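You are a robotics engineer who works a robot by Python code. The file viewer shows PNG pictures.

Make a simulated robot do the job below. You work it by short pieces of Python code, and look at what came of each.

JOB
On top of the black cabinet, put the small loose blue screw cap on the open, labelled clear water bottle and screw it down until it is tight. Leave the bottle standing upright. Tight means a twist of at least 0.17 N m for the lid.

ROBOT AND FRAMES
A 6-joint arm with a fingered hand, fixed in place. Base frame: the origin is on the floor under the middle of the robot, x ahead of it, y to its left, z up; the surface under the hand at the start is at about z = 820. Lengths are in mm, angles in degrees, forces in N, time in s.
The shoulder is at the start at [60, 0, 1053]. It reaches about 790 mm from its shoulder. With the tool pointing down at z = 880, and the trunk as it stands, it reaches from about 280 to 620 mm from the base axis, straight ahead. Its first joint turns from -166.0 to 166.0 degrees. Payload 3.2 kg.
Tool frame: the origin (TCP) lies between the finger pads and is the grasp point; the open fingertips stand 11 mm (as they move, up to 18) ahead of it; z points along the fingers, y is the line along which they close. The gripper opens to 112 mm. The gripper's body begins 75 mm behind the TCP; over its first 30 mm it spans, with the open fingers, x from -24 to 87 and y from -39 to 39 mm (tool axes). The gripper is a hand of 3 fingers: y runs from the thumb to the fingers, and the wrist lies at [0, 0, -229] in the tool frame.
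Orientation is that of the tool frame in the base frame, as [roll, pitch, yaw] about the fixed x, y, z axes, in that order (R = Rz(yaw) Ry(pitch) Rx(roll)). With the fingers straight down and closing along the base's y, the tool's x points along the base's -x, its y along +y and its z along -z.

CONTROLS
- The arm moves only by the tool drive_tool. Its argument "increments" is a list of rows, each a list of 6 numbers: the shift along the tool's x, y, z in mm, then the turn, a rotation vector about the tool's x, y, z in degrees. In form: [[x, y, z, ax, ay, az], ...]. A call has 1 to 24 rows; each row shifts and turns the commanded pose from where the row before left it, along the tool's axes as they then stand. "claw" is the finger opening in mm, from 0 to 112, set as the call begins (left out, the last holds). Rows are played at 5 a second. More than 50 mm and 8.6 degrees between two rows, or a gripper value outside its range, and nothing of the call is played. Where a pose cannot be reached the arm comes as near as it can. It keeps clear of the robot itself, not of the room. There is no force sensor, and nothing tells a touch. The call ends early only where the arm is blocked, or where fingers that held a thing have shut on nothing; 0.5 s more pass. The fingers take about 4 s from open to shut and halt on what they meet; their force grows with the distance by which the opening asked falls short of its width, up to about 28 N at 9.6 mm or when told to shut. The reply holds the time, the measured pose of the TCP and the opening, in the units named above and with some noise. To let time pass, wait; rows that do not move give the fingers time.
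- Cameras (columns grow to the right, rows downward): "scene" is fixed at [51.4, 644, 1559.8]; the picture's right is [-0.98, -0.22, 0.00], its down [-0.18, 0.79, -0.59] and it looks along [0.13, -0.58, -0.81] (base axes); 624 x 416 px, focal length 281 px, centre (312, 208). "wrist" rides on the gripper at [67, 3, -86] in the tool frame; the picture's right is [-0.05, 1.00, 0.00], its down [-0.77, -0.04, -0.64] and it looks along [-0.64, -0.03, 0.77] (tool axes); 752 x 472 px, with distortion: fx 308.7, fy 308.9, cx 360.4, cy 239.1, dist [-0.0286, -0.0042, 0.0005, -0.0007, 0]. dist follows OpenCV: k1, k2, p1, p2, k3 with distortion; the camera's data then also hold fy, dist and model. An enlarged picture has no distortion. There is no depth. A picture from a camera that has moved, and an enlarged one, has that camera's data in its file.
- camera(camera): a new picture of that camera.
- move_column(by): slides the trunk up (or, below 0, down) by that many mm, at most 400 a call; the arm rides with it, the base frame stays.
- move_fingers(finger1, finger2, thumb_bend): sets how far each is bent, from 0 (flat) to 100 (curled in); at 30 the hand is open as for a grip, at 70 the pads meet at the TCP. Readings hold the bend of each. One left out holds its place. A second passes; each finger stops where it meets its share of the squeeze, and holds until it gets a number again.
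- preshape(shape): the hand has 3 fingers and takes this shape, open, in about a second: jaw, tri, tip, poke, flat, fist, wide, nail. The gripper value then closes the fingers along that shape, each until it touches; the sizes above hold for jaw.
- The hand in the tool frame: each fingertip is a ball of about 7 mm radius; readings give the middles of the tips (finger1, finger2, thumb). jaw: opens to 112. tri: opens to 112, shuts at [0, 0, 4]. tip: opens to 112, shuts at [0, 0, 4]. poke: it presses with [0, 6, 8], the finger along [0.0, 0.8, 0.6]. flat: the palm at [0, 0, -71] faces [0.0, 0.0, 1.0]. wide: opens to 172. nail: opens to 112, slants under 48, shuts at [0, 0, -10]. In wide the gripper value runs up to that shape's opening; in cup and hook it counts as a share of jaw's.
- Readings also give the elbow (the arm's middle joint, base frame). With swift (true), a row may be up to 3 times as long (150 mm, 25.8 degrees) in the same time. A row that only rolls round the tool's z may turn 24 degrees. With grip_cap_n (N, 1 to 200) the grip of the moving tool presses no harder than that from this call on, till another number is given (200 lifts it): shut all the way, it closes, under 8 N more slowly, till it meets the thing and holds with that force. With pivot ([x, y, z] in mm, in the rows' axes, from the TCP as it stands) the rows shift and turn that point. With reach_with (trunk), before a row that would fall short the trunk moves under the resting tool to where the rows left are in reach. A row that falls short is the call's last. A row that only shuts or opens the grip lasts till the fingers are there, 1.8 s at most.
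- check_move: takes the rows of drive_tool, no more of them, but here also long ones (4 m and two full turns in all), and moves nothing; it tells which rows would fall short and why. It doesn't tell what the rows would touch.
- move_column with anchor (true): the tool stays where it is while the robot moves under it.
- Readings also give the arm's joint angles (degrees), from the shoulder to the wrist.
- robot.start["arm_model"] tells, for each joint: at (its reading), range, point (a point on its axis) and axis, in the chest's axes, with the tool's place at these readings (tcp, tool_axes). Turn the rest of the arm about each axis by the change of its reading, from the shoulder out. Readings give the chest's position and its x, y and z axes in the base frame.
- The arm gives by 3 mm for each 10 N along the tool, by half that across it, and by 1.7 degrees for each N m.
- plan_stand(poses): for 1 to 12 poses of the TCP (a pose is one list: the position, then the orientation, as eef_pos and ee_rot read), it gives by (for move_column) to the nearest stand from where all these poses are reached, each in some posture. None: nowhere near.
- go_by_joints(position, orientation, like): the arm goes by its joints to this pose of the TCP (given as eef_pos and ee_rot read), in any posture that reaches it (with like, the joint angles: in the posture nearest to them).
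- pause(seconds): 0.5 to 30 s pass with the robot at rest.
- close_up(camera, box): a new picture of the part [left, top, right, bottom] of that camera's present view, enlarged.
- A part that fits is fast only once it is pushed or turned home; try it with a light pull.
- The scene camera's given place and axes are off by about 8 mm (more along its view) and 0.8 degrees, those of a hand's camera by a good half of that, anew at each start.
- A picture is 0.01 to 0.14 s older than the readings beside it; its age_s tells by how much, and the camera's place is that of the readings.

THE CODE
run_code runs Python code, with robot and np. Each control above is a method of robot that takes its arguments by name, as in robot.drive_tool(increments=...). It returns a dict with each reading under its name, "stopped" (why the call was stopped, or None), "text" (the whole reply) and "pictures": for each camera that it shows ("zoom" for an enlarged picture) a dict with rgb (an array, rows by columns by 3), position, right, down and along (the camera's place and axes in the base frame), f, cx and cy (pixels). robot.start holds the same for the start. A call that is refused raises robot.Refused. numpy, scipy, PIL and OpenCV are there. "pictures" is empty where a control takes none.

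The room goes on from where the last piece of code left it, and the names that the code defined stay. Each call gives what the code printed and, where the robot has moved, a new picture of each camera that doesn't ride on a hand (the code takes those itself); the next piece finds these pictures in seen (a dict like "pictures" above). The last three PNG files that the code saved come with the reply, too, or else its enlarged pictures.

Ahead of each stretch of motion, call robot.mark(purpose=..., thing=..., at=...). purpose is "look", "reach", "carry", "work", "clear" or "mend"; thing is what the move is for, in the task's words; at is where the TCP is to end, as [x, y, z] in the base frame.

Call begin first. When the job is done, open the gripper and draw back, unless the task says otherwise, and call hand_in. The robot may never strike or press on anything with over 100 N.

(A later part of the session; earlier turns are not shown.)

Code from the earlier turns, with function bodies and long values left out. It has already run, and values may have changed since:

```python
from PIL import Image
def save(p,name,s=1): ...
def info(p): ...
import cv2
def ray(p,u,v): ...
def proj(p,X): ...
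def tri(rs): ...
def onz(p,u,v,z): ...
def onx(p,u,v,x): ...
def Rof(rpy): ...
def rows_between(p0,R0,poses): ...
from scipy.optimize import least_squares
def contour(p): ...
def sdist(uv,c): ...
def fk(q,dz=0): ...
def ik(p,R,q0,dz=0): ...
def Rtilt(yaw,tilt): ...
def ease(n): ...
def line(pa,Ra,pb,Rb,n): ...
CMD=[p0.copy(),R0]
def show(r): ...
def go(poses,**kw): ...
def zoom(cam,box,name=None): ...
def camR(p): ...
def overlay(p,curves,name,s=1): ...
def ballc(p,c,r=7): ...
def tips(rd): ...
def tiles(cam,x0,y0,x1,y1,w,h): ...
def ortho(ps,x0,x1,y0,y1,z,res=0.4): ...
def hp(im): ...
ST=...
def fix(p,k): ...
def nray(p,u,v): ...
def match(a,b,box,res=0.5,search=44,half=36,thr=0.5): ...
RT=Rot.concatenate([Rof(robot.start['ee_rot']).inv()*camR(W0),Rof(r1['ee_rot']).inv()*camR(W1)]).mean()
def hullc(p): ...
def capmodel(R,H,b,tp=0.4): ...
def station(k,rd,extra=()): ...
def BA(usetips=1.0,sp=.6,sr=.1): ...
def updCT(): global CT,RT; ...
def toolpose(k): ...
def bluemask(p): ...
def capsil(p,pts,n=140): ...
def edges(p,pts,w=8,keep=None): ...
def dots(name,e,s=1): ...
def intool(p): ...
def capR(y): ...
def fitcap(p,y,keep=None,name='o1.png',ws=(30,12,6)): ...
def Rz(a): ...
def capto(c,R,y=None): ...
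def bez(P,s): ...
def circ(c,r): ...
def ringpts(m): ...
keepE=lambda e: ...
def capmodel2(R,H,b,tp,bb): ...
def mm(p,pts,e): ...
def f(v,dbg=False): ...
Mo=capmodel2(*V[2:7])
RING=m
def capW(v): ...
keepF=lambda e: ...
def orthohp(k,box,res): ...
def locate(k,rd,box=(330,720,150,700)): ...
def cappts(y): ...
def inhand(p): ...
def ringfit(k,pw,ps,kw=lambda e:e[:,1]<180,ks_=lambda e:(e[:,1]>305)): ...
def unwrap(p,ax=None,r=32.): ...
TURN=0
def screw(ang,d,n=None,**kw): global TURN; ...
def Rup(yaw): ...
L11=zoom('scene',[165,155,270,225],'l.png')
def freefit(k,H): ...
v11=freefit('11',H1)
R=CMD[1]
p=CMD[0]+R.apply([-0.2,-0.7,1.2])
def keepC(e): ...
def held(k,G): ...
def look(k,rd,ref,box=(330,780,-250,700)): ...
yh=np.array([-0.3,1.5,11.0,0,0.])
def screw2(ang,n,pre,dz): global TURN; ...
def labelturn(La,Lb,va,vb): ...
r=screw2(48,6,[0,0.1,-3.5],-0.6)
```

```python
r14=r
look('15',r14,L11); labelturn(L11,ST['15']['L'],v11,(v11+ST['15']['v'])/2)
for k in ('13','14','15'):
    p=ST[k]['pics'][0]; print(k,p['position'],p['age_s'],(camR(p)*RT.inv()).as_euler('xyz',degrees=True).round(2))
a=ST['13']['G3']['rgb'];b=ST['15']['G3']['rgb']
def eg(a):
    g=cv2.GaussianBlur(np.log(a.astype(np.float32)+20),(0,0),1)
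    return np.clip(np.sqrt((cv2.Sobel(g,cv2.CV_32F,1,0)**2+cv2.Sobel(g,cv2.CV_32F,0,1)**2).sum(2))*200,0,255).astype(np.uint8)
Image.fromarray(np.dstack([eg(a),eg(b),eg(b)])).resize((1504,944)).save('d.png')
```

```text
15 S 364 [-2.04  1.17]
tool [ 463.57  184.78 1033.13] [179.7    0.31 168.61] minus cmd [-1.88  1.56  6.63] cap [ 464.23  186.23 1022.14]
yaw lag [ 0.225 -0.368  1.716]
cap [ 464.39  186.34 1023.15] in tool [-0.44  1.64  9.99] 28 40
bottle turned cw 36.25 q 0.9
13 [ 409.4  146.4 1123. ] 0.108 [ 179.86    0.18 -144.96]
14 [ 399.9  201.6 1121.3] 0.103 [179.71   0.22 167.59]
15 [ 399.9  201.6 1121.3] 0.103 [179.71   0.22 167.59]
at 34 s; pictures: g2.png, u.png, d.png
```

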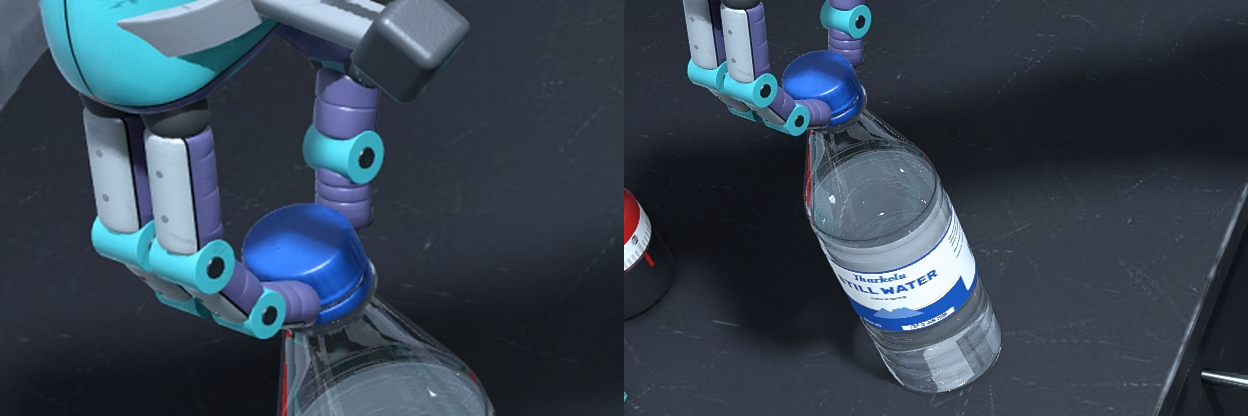

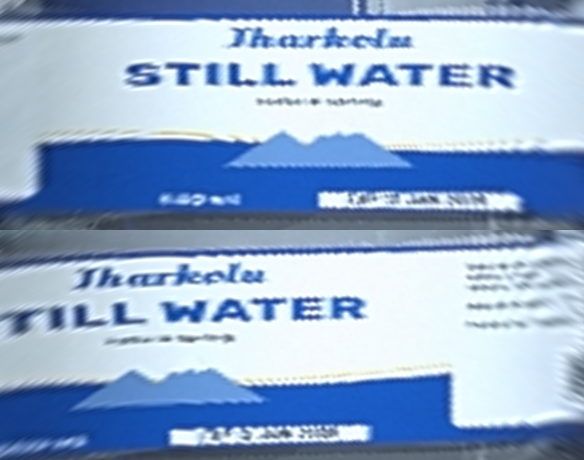

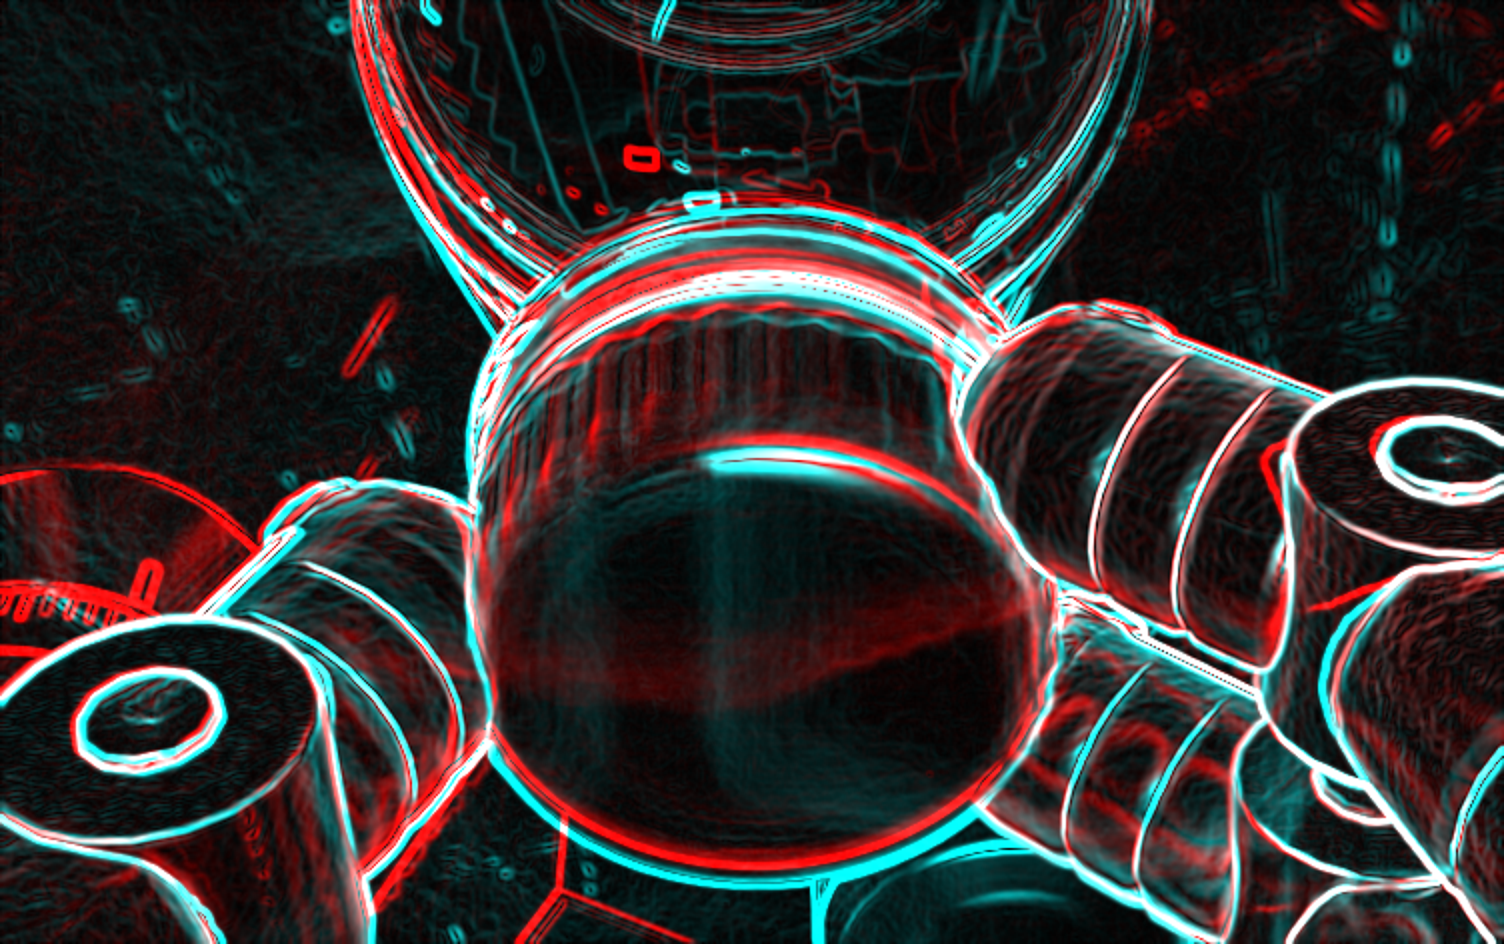

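```python
r16=robot.pause(seconds=0.5); show(r16)
look('16',r16,L11); labelturn(L11,ST['16']['L'],v11,(v11+ST['16']['v'])/2)
p=ST['16']['pics'][0]; print((camR(p)*RT.inv()).as_euler('xyz',degrees=True).round(2))
def ribs(k,key='G3',zz=3.0):
    s_=ST[k];p=fix(s_[key],k);v=s_['v'];tp,tR=toolpose(k);yaw=tR.as_euler('xyz',degrees=True)[2]
    a=np.radians(yaw+np.arange(-50,50,.125));z=np.arange(12,-4,-.1)
    A,Z=np.meshgrid(a,z);P=np.c_[v[0]+15.5*np.cos(A).ravel(),v[1]+15.5*np.sin(A).ravel(),v[2]+Z.ravel()]
    uv=(proj(p,P)-.5).astype(np.float32).reshape(A.shape+(2,))
    im=cv2.remap(p['rgb'].astype(np.uint8),uv[...,0],uv[...,1],cv2.INTER_CUBIC)
    g=np.log(im.astype(np.float32).sum(2)+10);g=cv2.GaussianBlur(g,(0,0),3)-cv2.GaussianBlur(g,(0,0),sigmaX=35,sigmaY=3)
    return np.clip(128+g/g[60:110].std()*40,0,255).astype(np.uint8)
Image.fromarray(np.vstack([ribs(k) for k in ('13','14','16')])).save('ribs.png')
```

```text
{'stopped': None, 't': 34.8, 'eef_pos': [464.8, 183.8, 1032.3], 'ee_rot': [179.8, 0.1, 167.5], 'width': 25.2, 'bend': [63.0, 63.0, 61.0], 'fingertips': [[10.6, 18.0, 2.7], [-10.0, 17.8, 3.8], [-0.3, -17.4, 1.7]], 'joint angles': [-24.3, 31.4, 0.0, 71.8, -26.9, 91.2, -80.3], 'chest position': [-0.8, -0.7, 1053.8]}
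16 S 385 [-0.17  0.4 ]
tool [ 463.85  184.78 1033.1 ] [179.65   0.36 167.55] minus cmd [-1.6   1.57  6.6 ] cap [ 464.55  186.23 1022.12]
yaw lag [ 0.262 -0.425  0.656]
cap [ 464.65  186.37 1023.15] in tool [-0.37  1.67  9.96] 28 40
bottle turned cw 37.5 q 0.89
[179.69   0.24 167.54]
at 35 s; pictures: scene, g2.png, u.png, ribs.png
```

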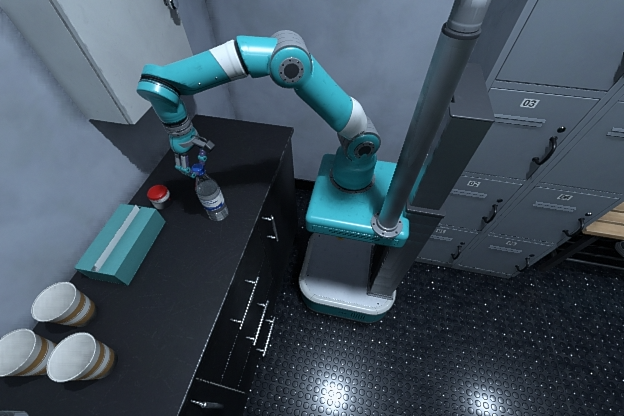

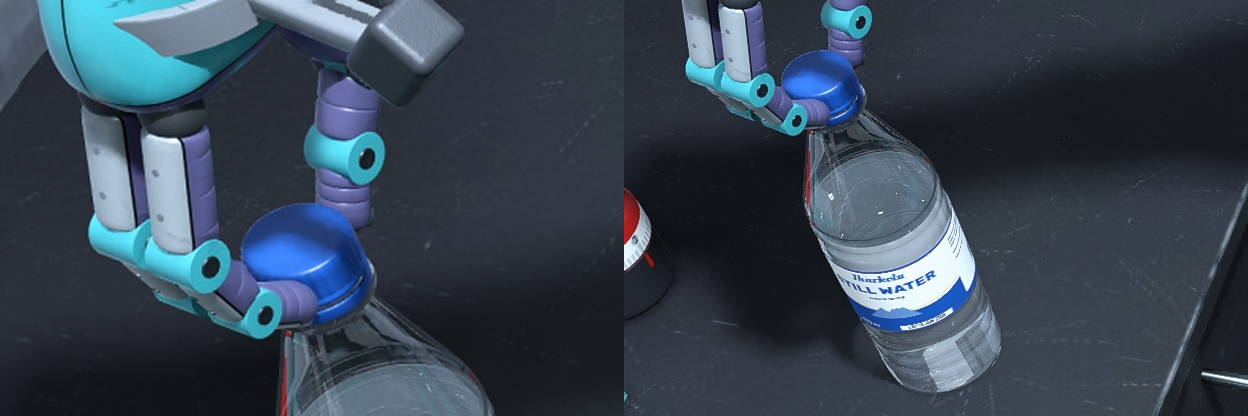

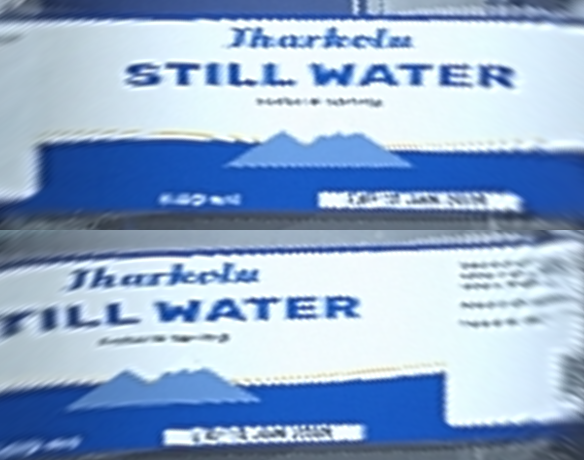

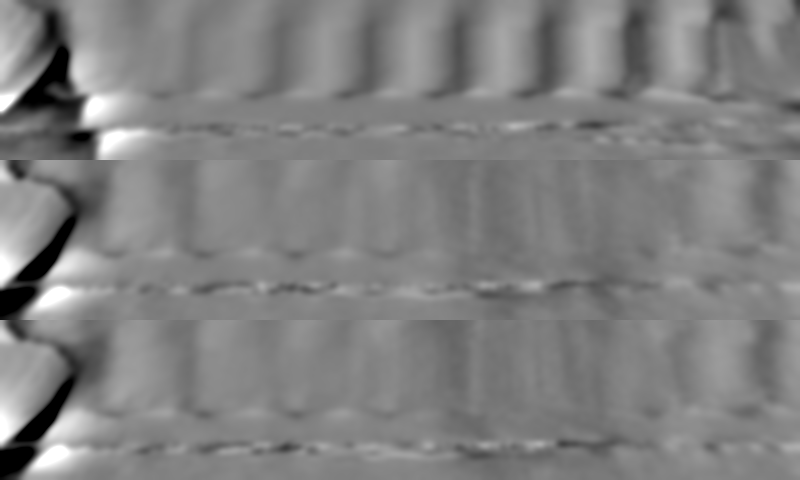

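```python
yh=np.array([-0.37,1.67,10.0,0,0.])
c=CMD[0]+CMD[1].apply(yh[:3]);R=CMD[1]
P=[capto(c+[0.1,-0.2,-2.8],R,yh),capto(c+[0.2,-0.4,-5.2],R,yh)]+[capto(c+[0.2,-0.4,-5.2-0.08*i],Rz(-a)*R,yh) for i,a in enumerate((5,10,15,19,22))]
robot.mark(purpose='work',thing='small loose blue screw cap',at=[float(v) for v in P[-1][0]])
r17=go(P)
look('17',r17,ST['16']['L']); labelturn(ST['16']['L'],ST['17']['L'],ST['16']['v'],ST['17']['v'])
Image.fromarray(np.vstack([ribs(k) for k in ('13','16','17')])).save('ribs.png')
```

```text
{'stopped': None, 't': 36.4, 'eef_pos': [464.2, 184.5, 1030.7], 'ee_rot': [179.6, 0.5, 145.6], 'width': 25.9, 'bend': [63.0, 62.0, 61.0], 'fingertips': [[10.1, 17.1, 2.9], [-10.0, 17.8, 3.8], [-0.3, -17.4, 1.7]], 'joint angles': [-24.6, 31.2, 0.0, 72.7, -26.9, 90.2, -57.6], 'chest position': [-1.2, -0.8, 1053.8]}
cmd [ 465.1  183.2 1021. ] [180.    0.  144.9]
17 S 302 [0.5  1.11]
tool [ 462.89  184.91 1031.37] [179.51   0.47 146.34] minus cmd [-2.24  1.71 10.39] cap [ 464.24  186.12 1021.39]
yaw lag [ 0.14  -0.659  1.439]
cap [ 464.41  186.03 1023.06] in tool [-0.58  1.71  8.33] 28 36
bottle turned cw 14.5 q 0.98
at 36 s; pictures: scene, g2.png, u.png, ribs.png
```

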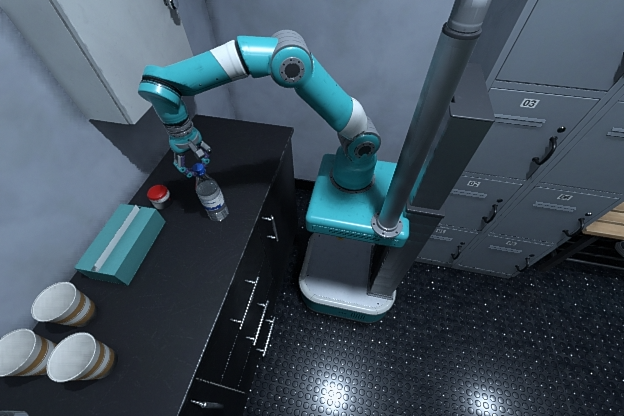

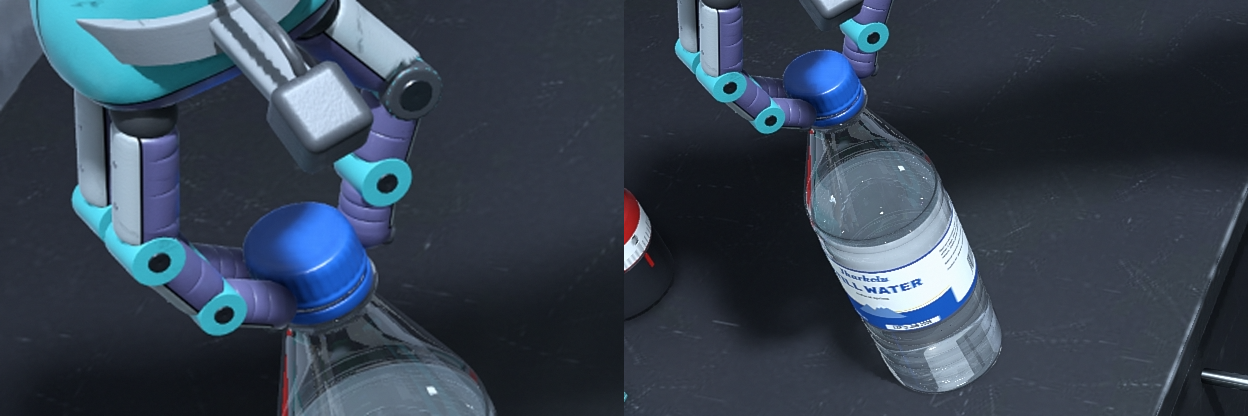

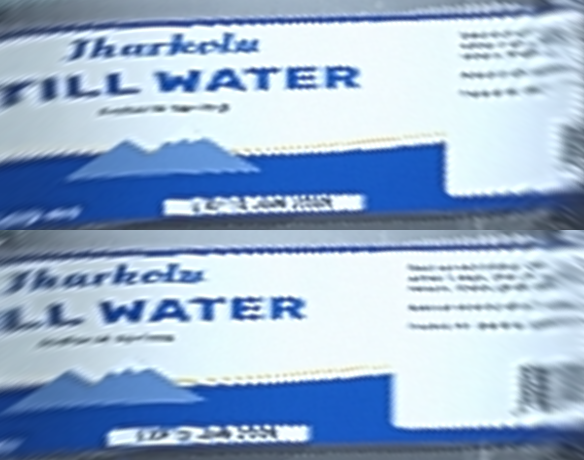

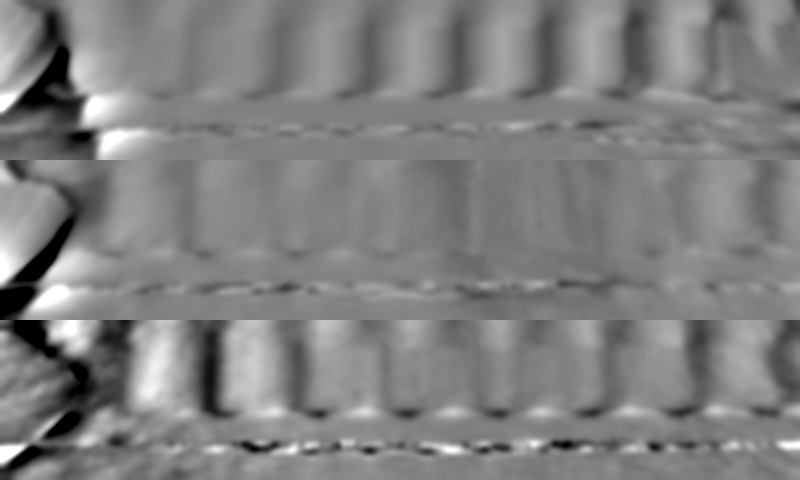

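```python
def lag():
    p=robot.camera(camera='wrist')['pictures']['wrist']; e=((camR(p)*RT.inv())*CMD[1].inv()).as_rotvec(degrees=True); print('lag by readings',e.round(3)); return e
for k,yw in (('11',-145.1),('12',-145.1),('13',-145.1),('14',166.9),('16',166.9),('17',144.9)):
    print(k,((camR(ST[k]['pics'][0])*RT.inv())*Rup(yw).inv()).as_rotvec(degrees=True).round(3))
lag()
b=CMD[0].copy();R=CMD[1]
robot.mark(purpose='clear',thing='small loose blue screw cap',at=[float(v) for v in b+[-1.1,0.9,11.5]])
r18=go([(b+np.array([-1.1,0.9,11.5])*s,R) for s in (0.2,0.45,0.7,0.9,1)])
lag()
look('18',r18,ST['17']['L']); labelturn(ST['17']['L'],ST['18']['L'],ST['17']['v'],ST['18']['v'])
Image.fromarray(np.vstack([ribs(k) for k in ('16','17','18')])).save('ribs.png')
```

```text
11 [0.024 0.025 0.204]
12 [0.091 0.074 0.168]
13 [ 0.218 -0.063  0.14 ]
14 [ 0.235 -0.281  0.686]
16 [ 0.244 -0.305  0.646]
17 [-0.028 -0.719  0.534]
lag by readings [-0.028 -0.719  0.534]
{'stopped': None, 't': 37.7, 'eef_pos': [465.4, 185.7, 1033.9], 'ee_rot': [179.8, 0.2, 145.1], 'width': 25.2, 'bend': [63.0, 62.0, 61.0], 'fingertips': [[9.7, 17.6, 2.8], [-10.0, 17.8, 3.8], [-0.3, -17.4, 1.7]], 'joint angles': [-24.6, 31.1, 0.0, 72.1, -27.2, 91.4, -57.6], 'chest position': [-0.9, 1.3, 1053.3]}
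cmd [ 464.   184.1 1032.5] [180.    0.  144.9]
lag by readings [ 0.004 -0.353  0.202]
18 S 302 [-0.98 -0.83]
tool [ 462.88  185.47 1033.52] [179.81   0.35 145.12] minus cmd [-1.15  1.36  1.04] cap [ 464.2   186.62 1023.52]
yaw lag [-0.049 -0.394  0.216]
cap [ 464.36  186.48 1023.12] in tool [-0.57  1.65 10.4 ] 28 41
bottle turned cw 3.5 q 0.99
at 38 s; pictures: scene, g2.png, u.png, ribs.png
```

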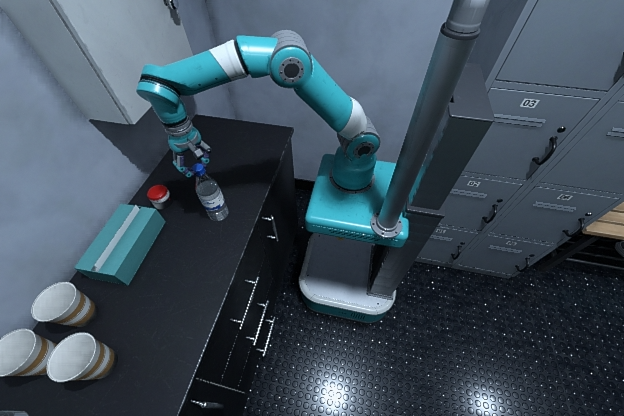

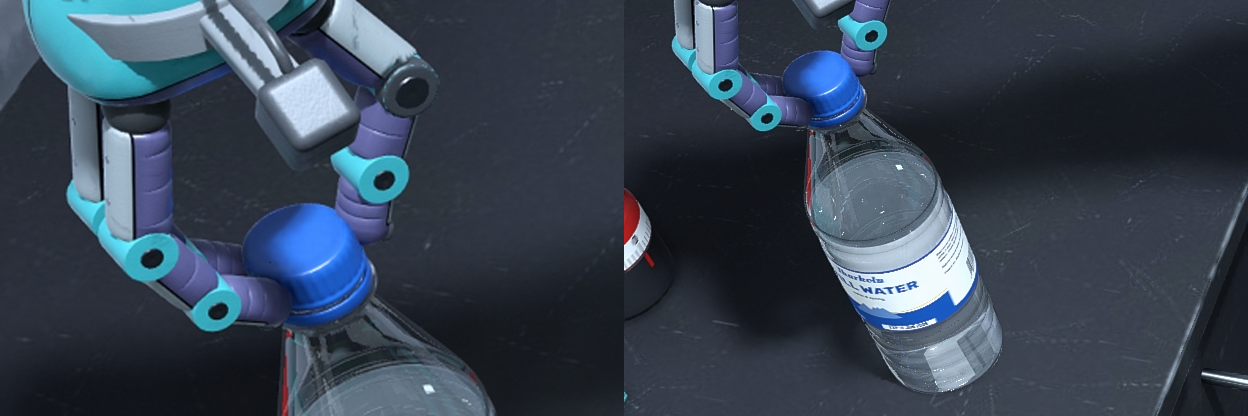

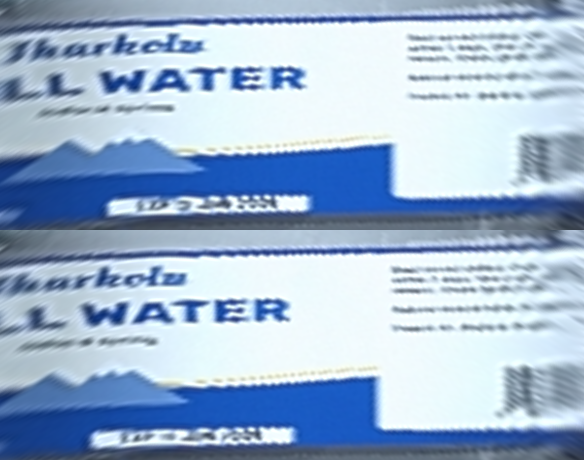

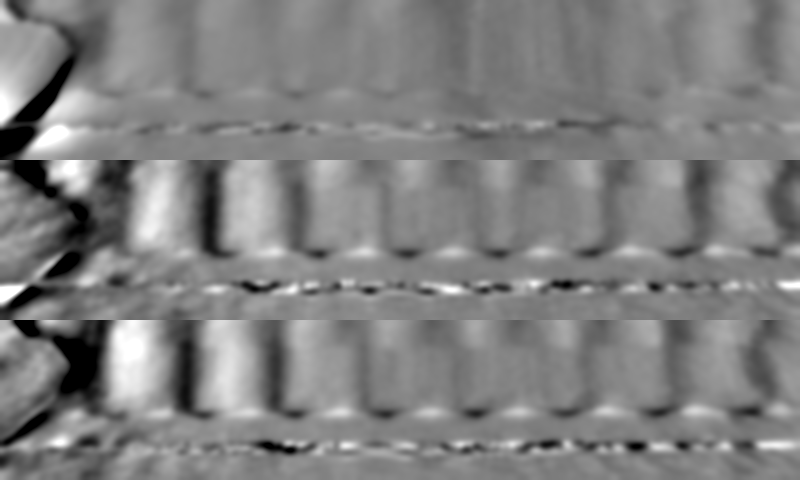

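```python
b=CMD[0].copy();R=CMD[1];e=b+[-45,-25,110]
robot.mark(purpose='clear',thing='small loose blue screw cap',at=[float(v) for v in e])
P=[(b,R)]+[(bez([b,b+[0,0,45],b+[-10,-5,85],e],s),R) for s in ease(7)]
rows=np.round(rows_between(CMD[0],CMD[1],P),5)+0.0
print(robot.check_move(increments=rows.tolist())['text'])
r19=robot.drive_tool(increments=rows.tolist(),claw=75); CMD[0]=e; show(r19)
Lf=zoom('scene',[165,155,270,225],'lf.png'); Gf=zoom('scene',[176,156,224,188],'gf.png')
save(robot.camera(camera='wrist')['pictures']['wrist'],'wf.png')
labelturn(ST['18']['L'],Lf,ST['18']['v'],ST['18']['v'])
```

```text
every row is in reach
fingertips at the last pose, as now bent (base frame): [[421.0, 181.0, 1140.0], [437.0, 169.0, 1139.0], [409.0, 145.0, 1141.0]]
{'stopped': None, 't': 41.1, 'eef_pos': [420.6, 161.2, 1143.5], 'ee_rot': [180.0, 0.1, 145.0], 'width': 72.7, 'bend': [44.0, 43.0, 45.0], 'fingertips': [[9.9, 44.1, 5.0], [-10.4, 44.0, 5.2], [-0.5, -44.7, 3.0]], 'joint angles': [-24.2, 21.0, 0.0, 64.4, -38.9, 116.1, -69.5], 'chest position': [-0.7, 1.5, 1053.4]}
bottle turned cw -0.25 q 0.98
at 41 s; pictures: scene, lf.png, gf.png, wf.png
```

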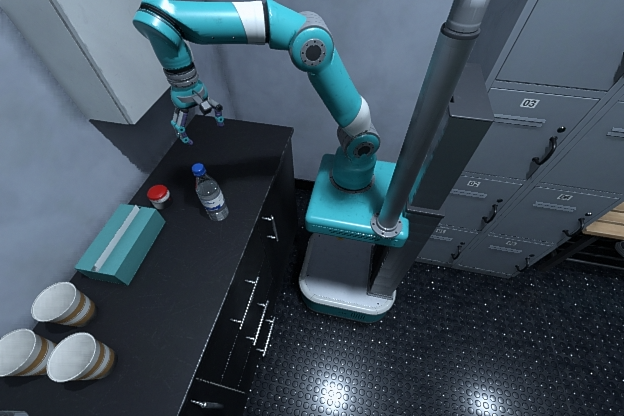

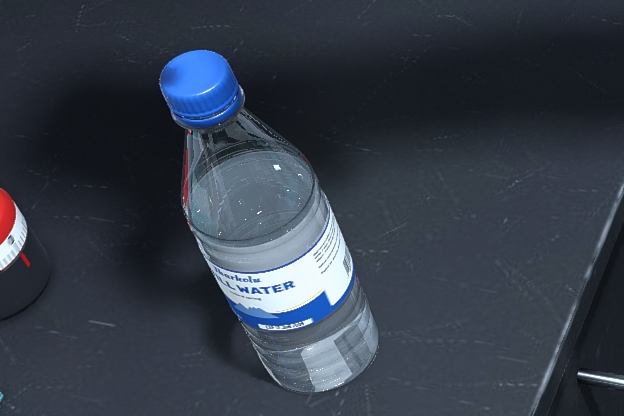

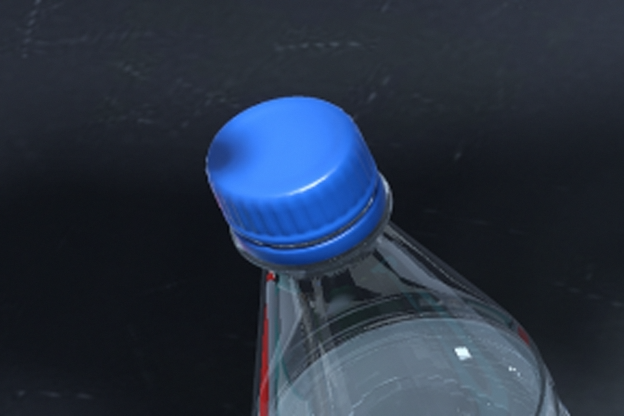

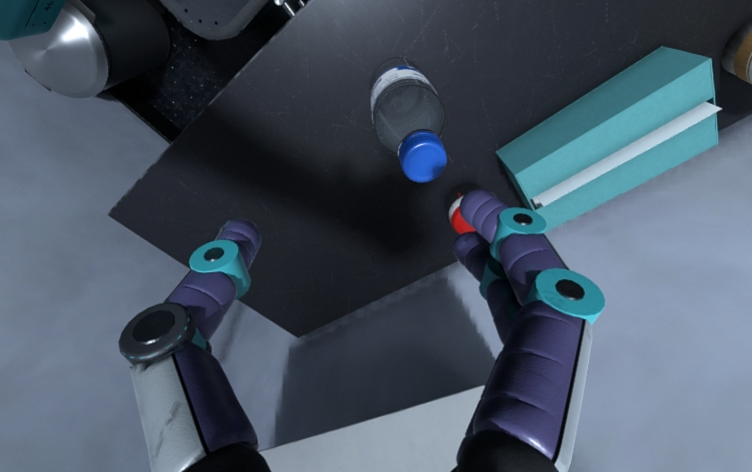

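Request:
hand_in()

```text
Handed in.
```

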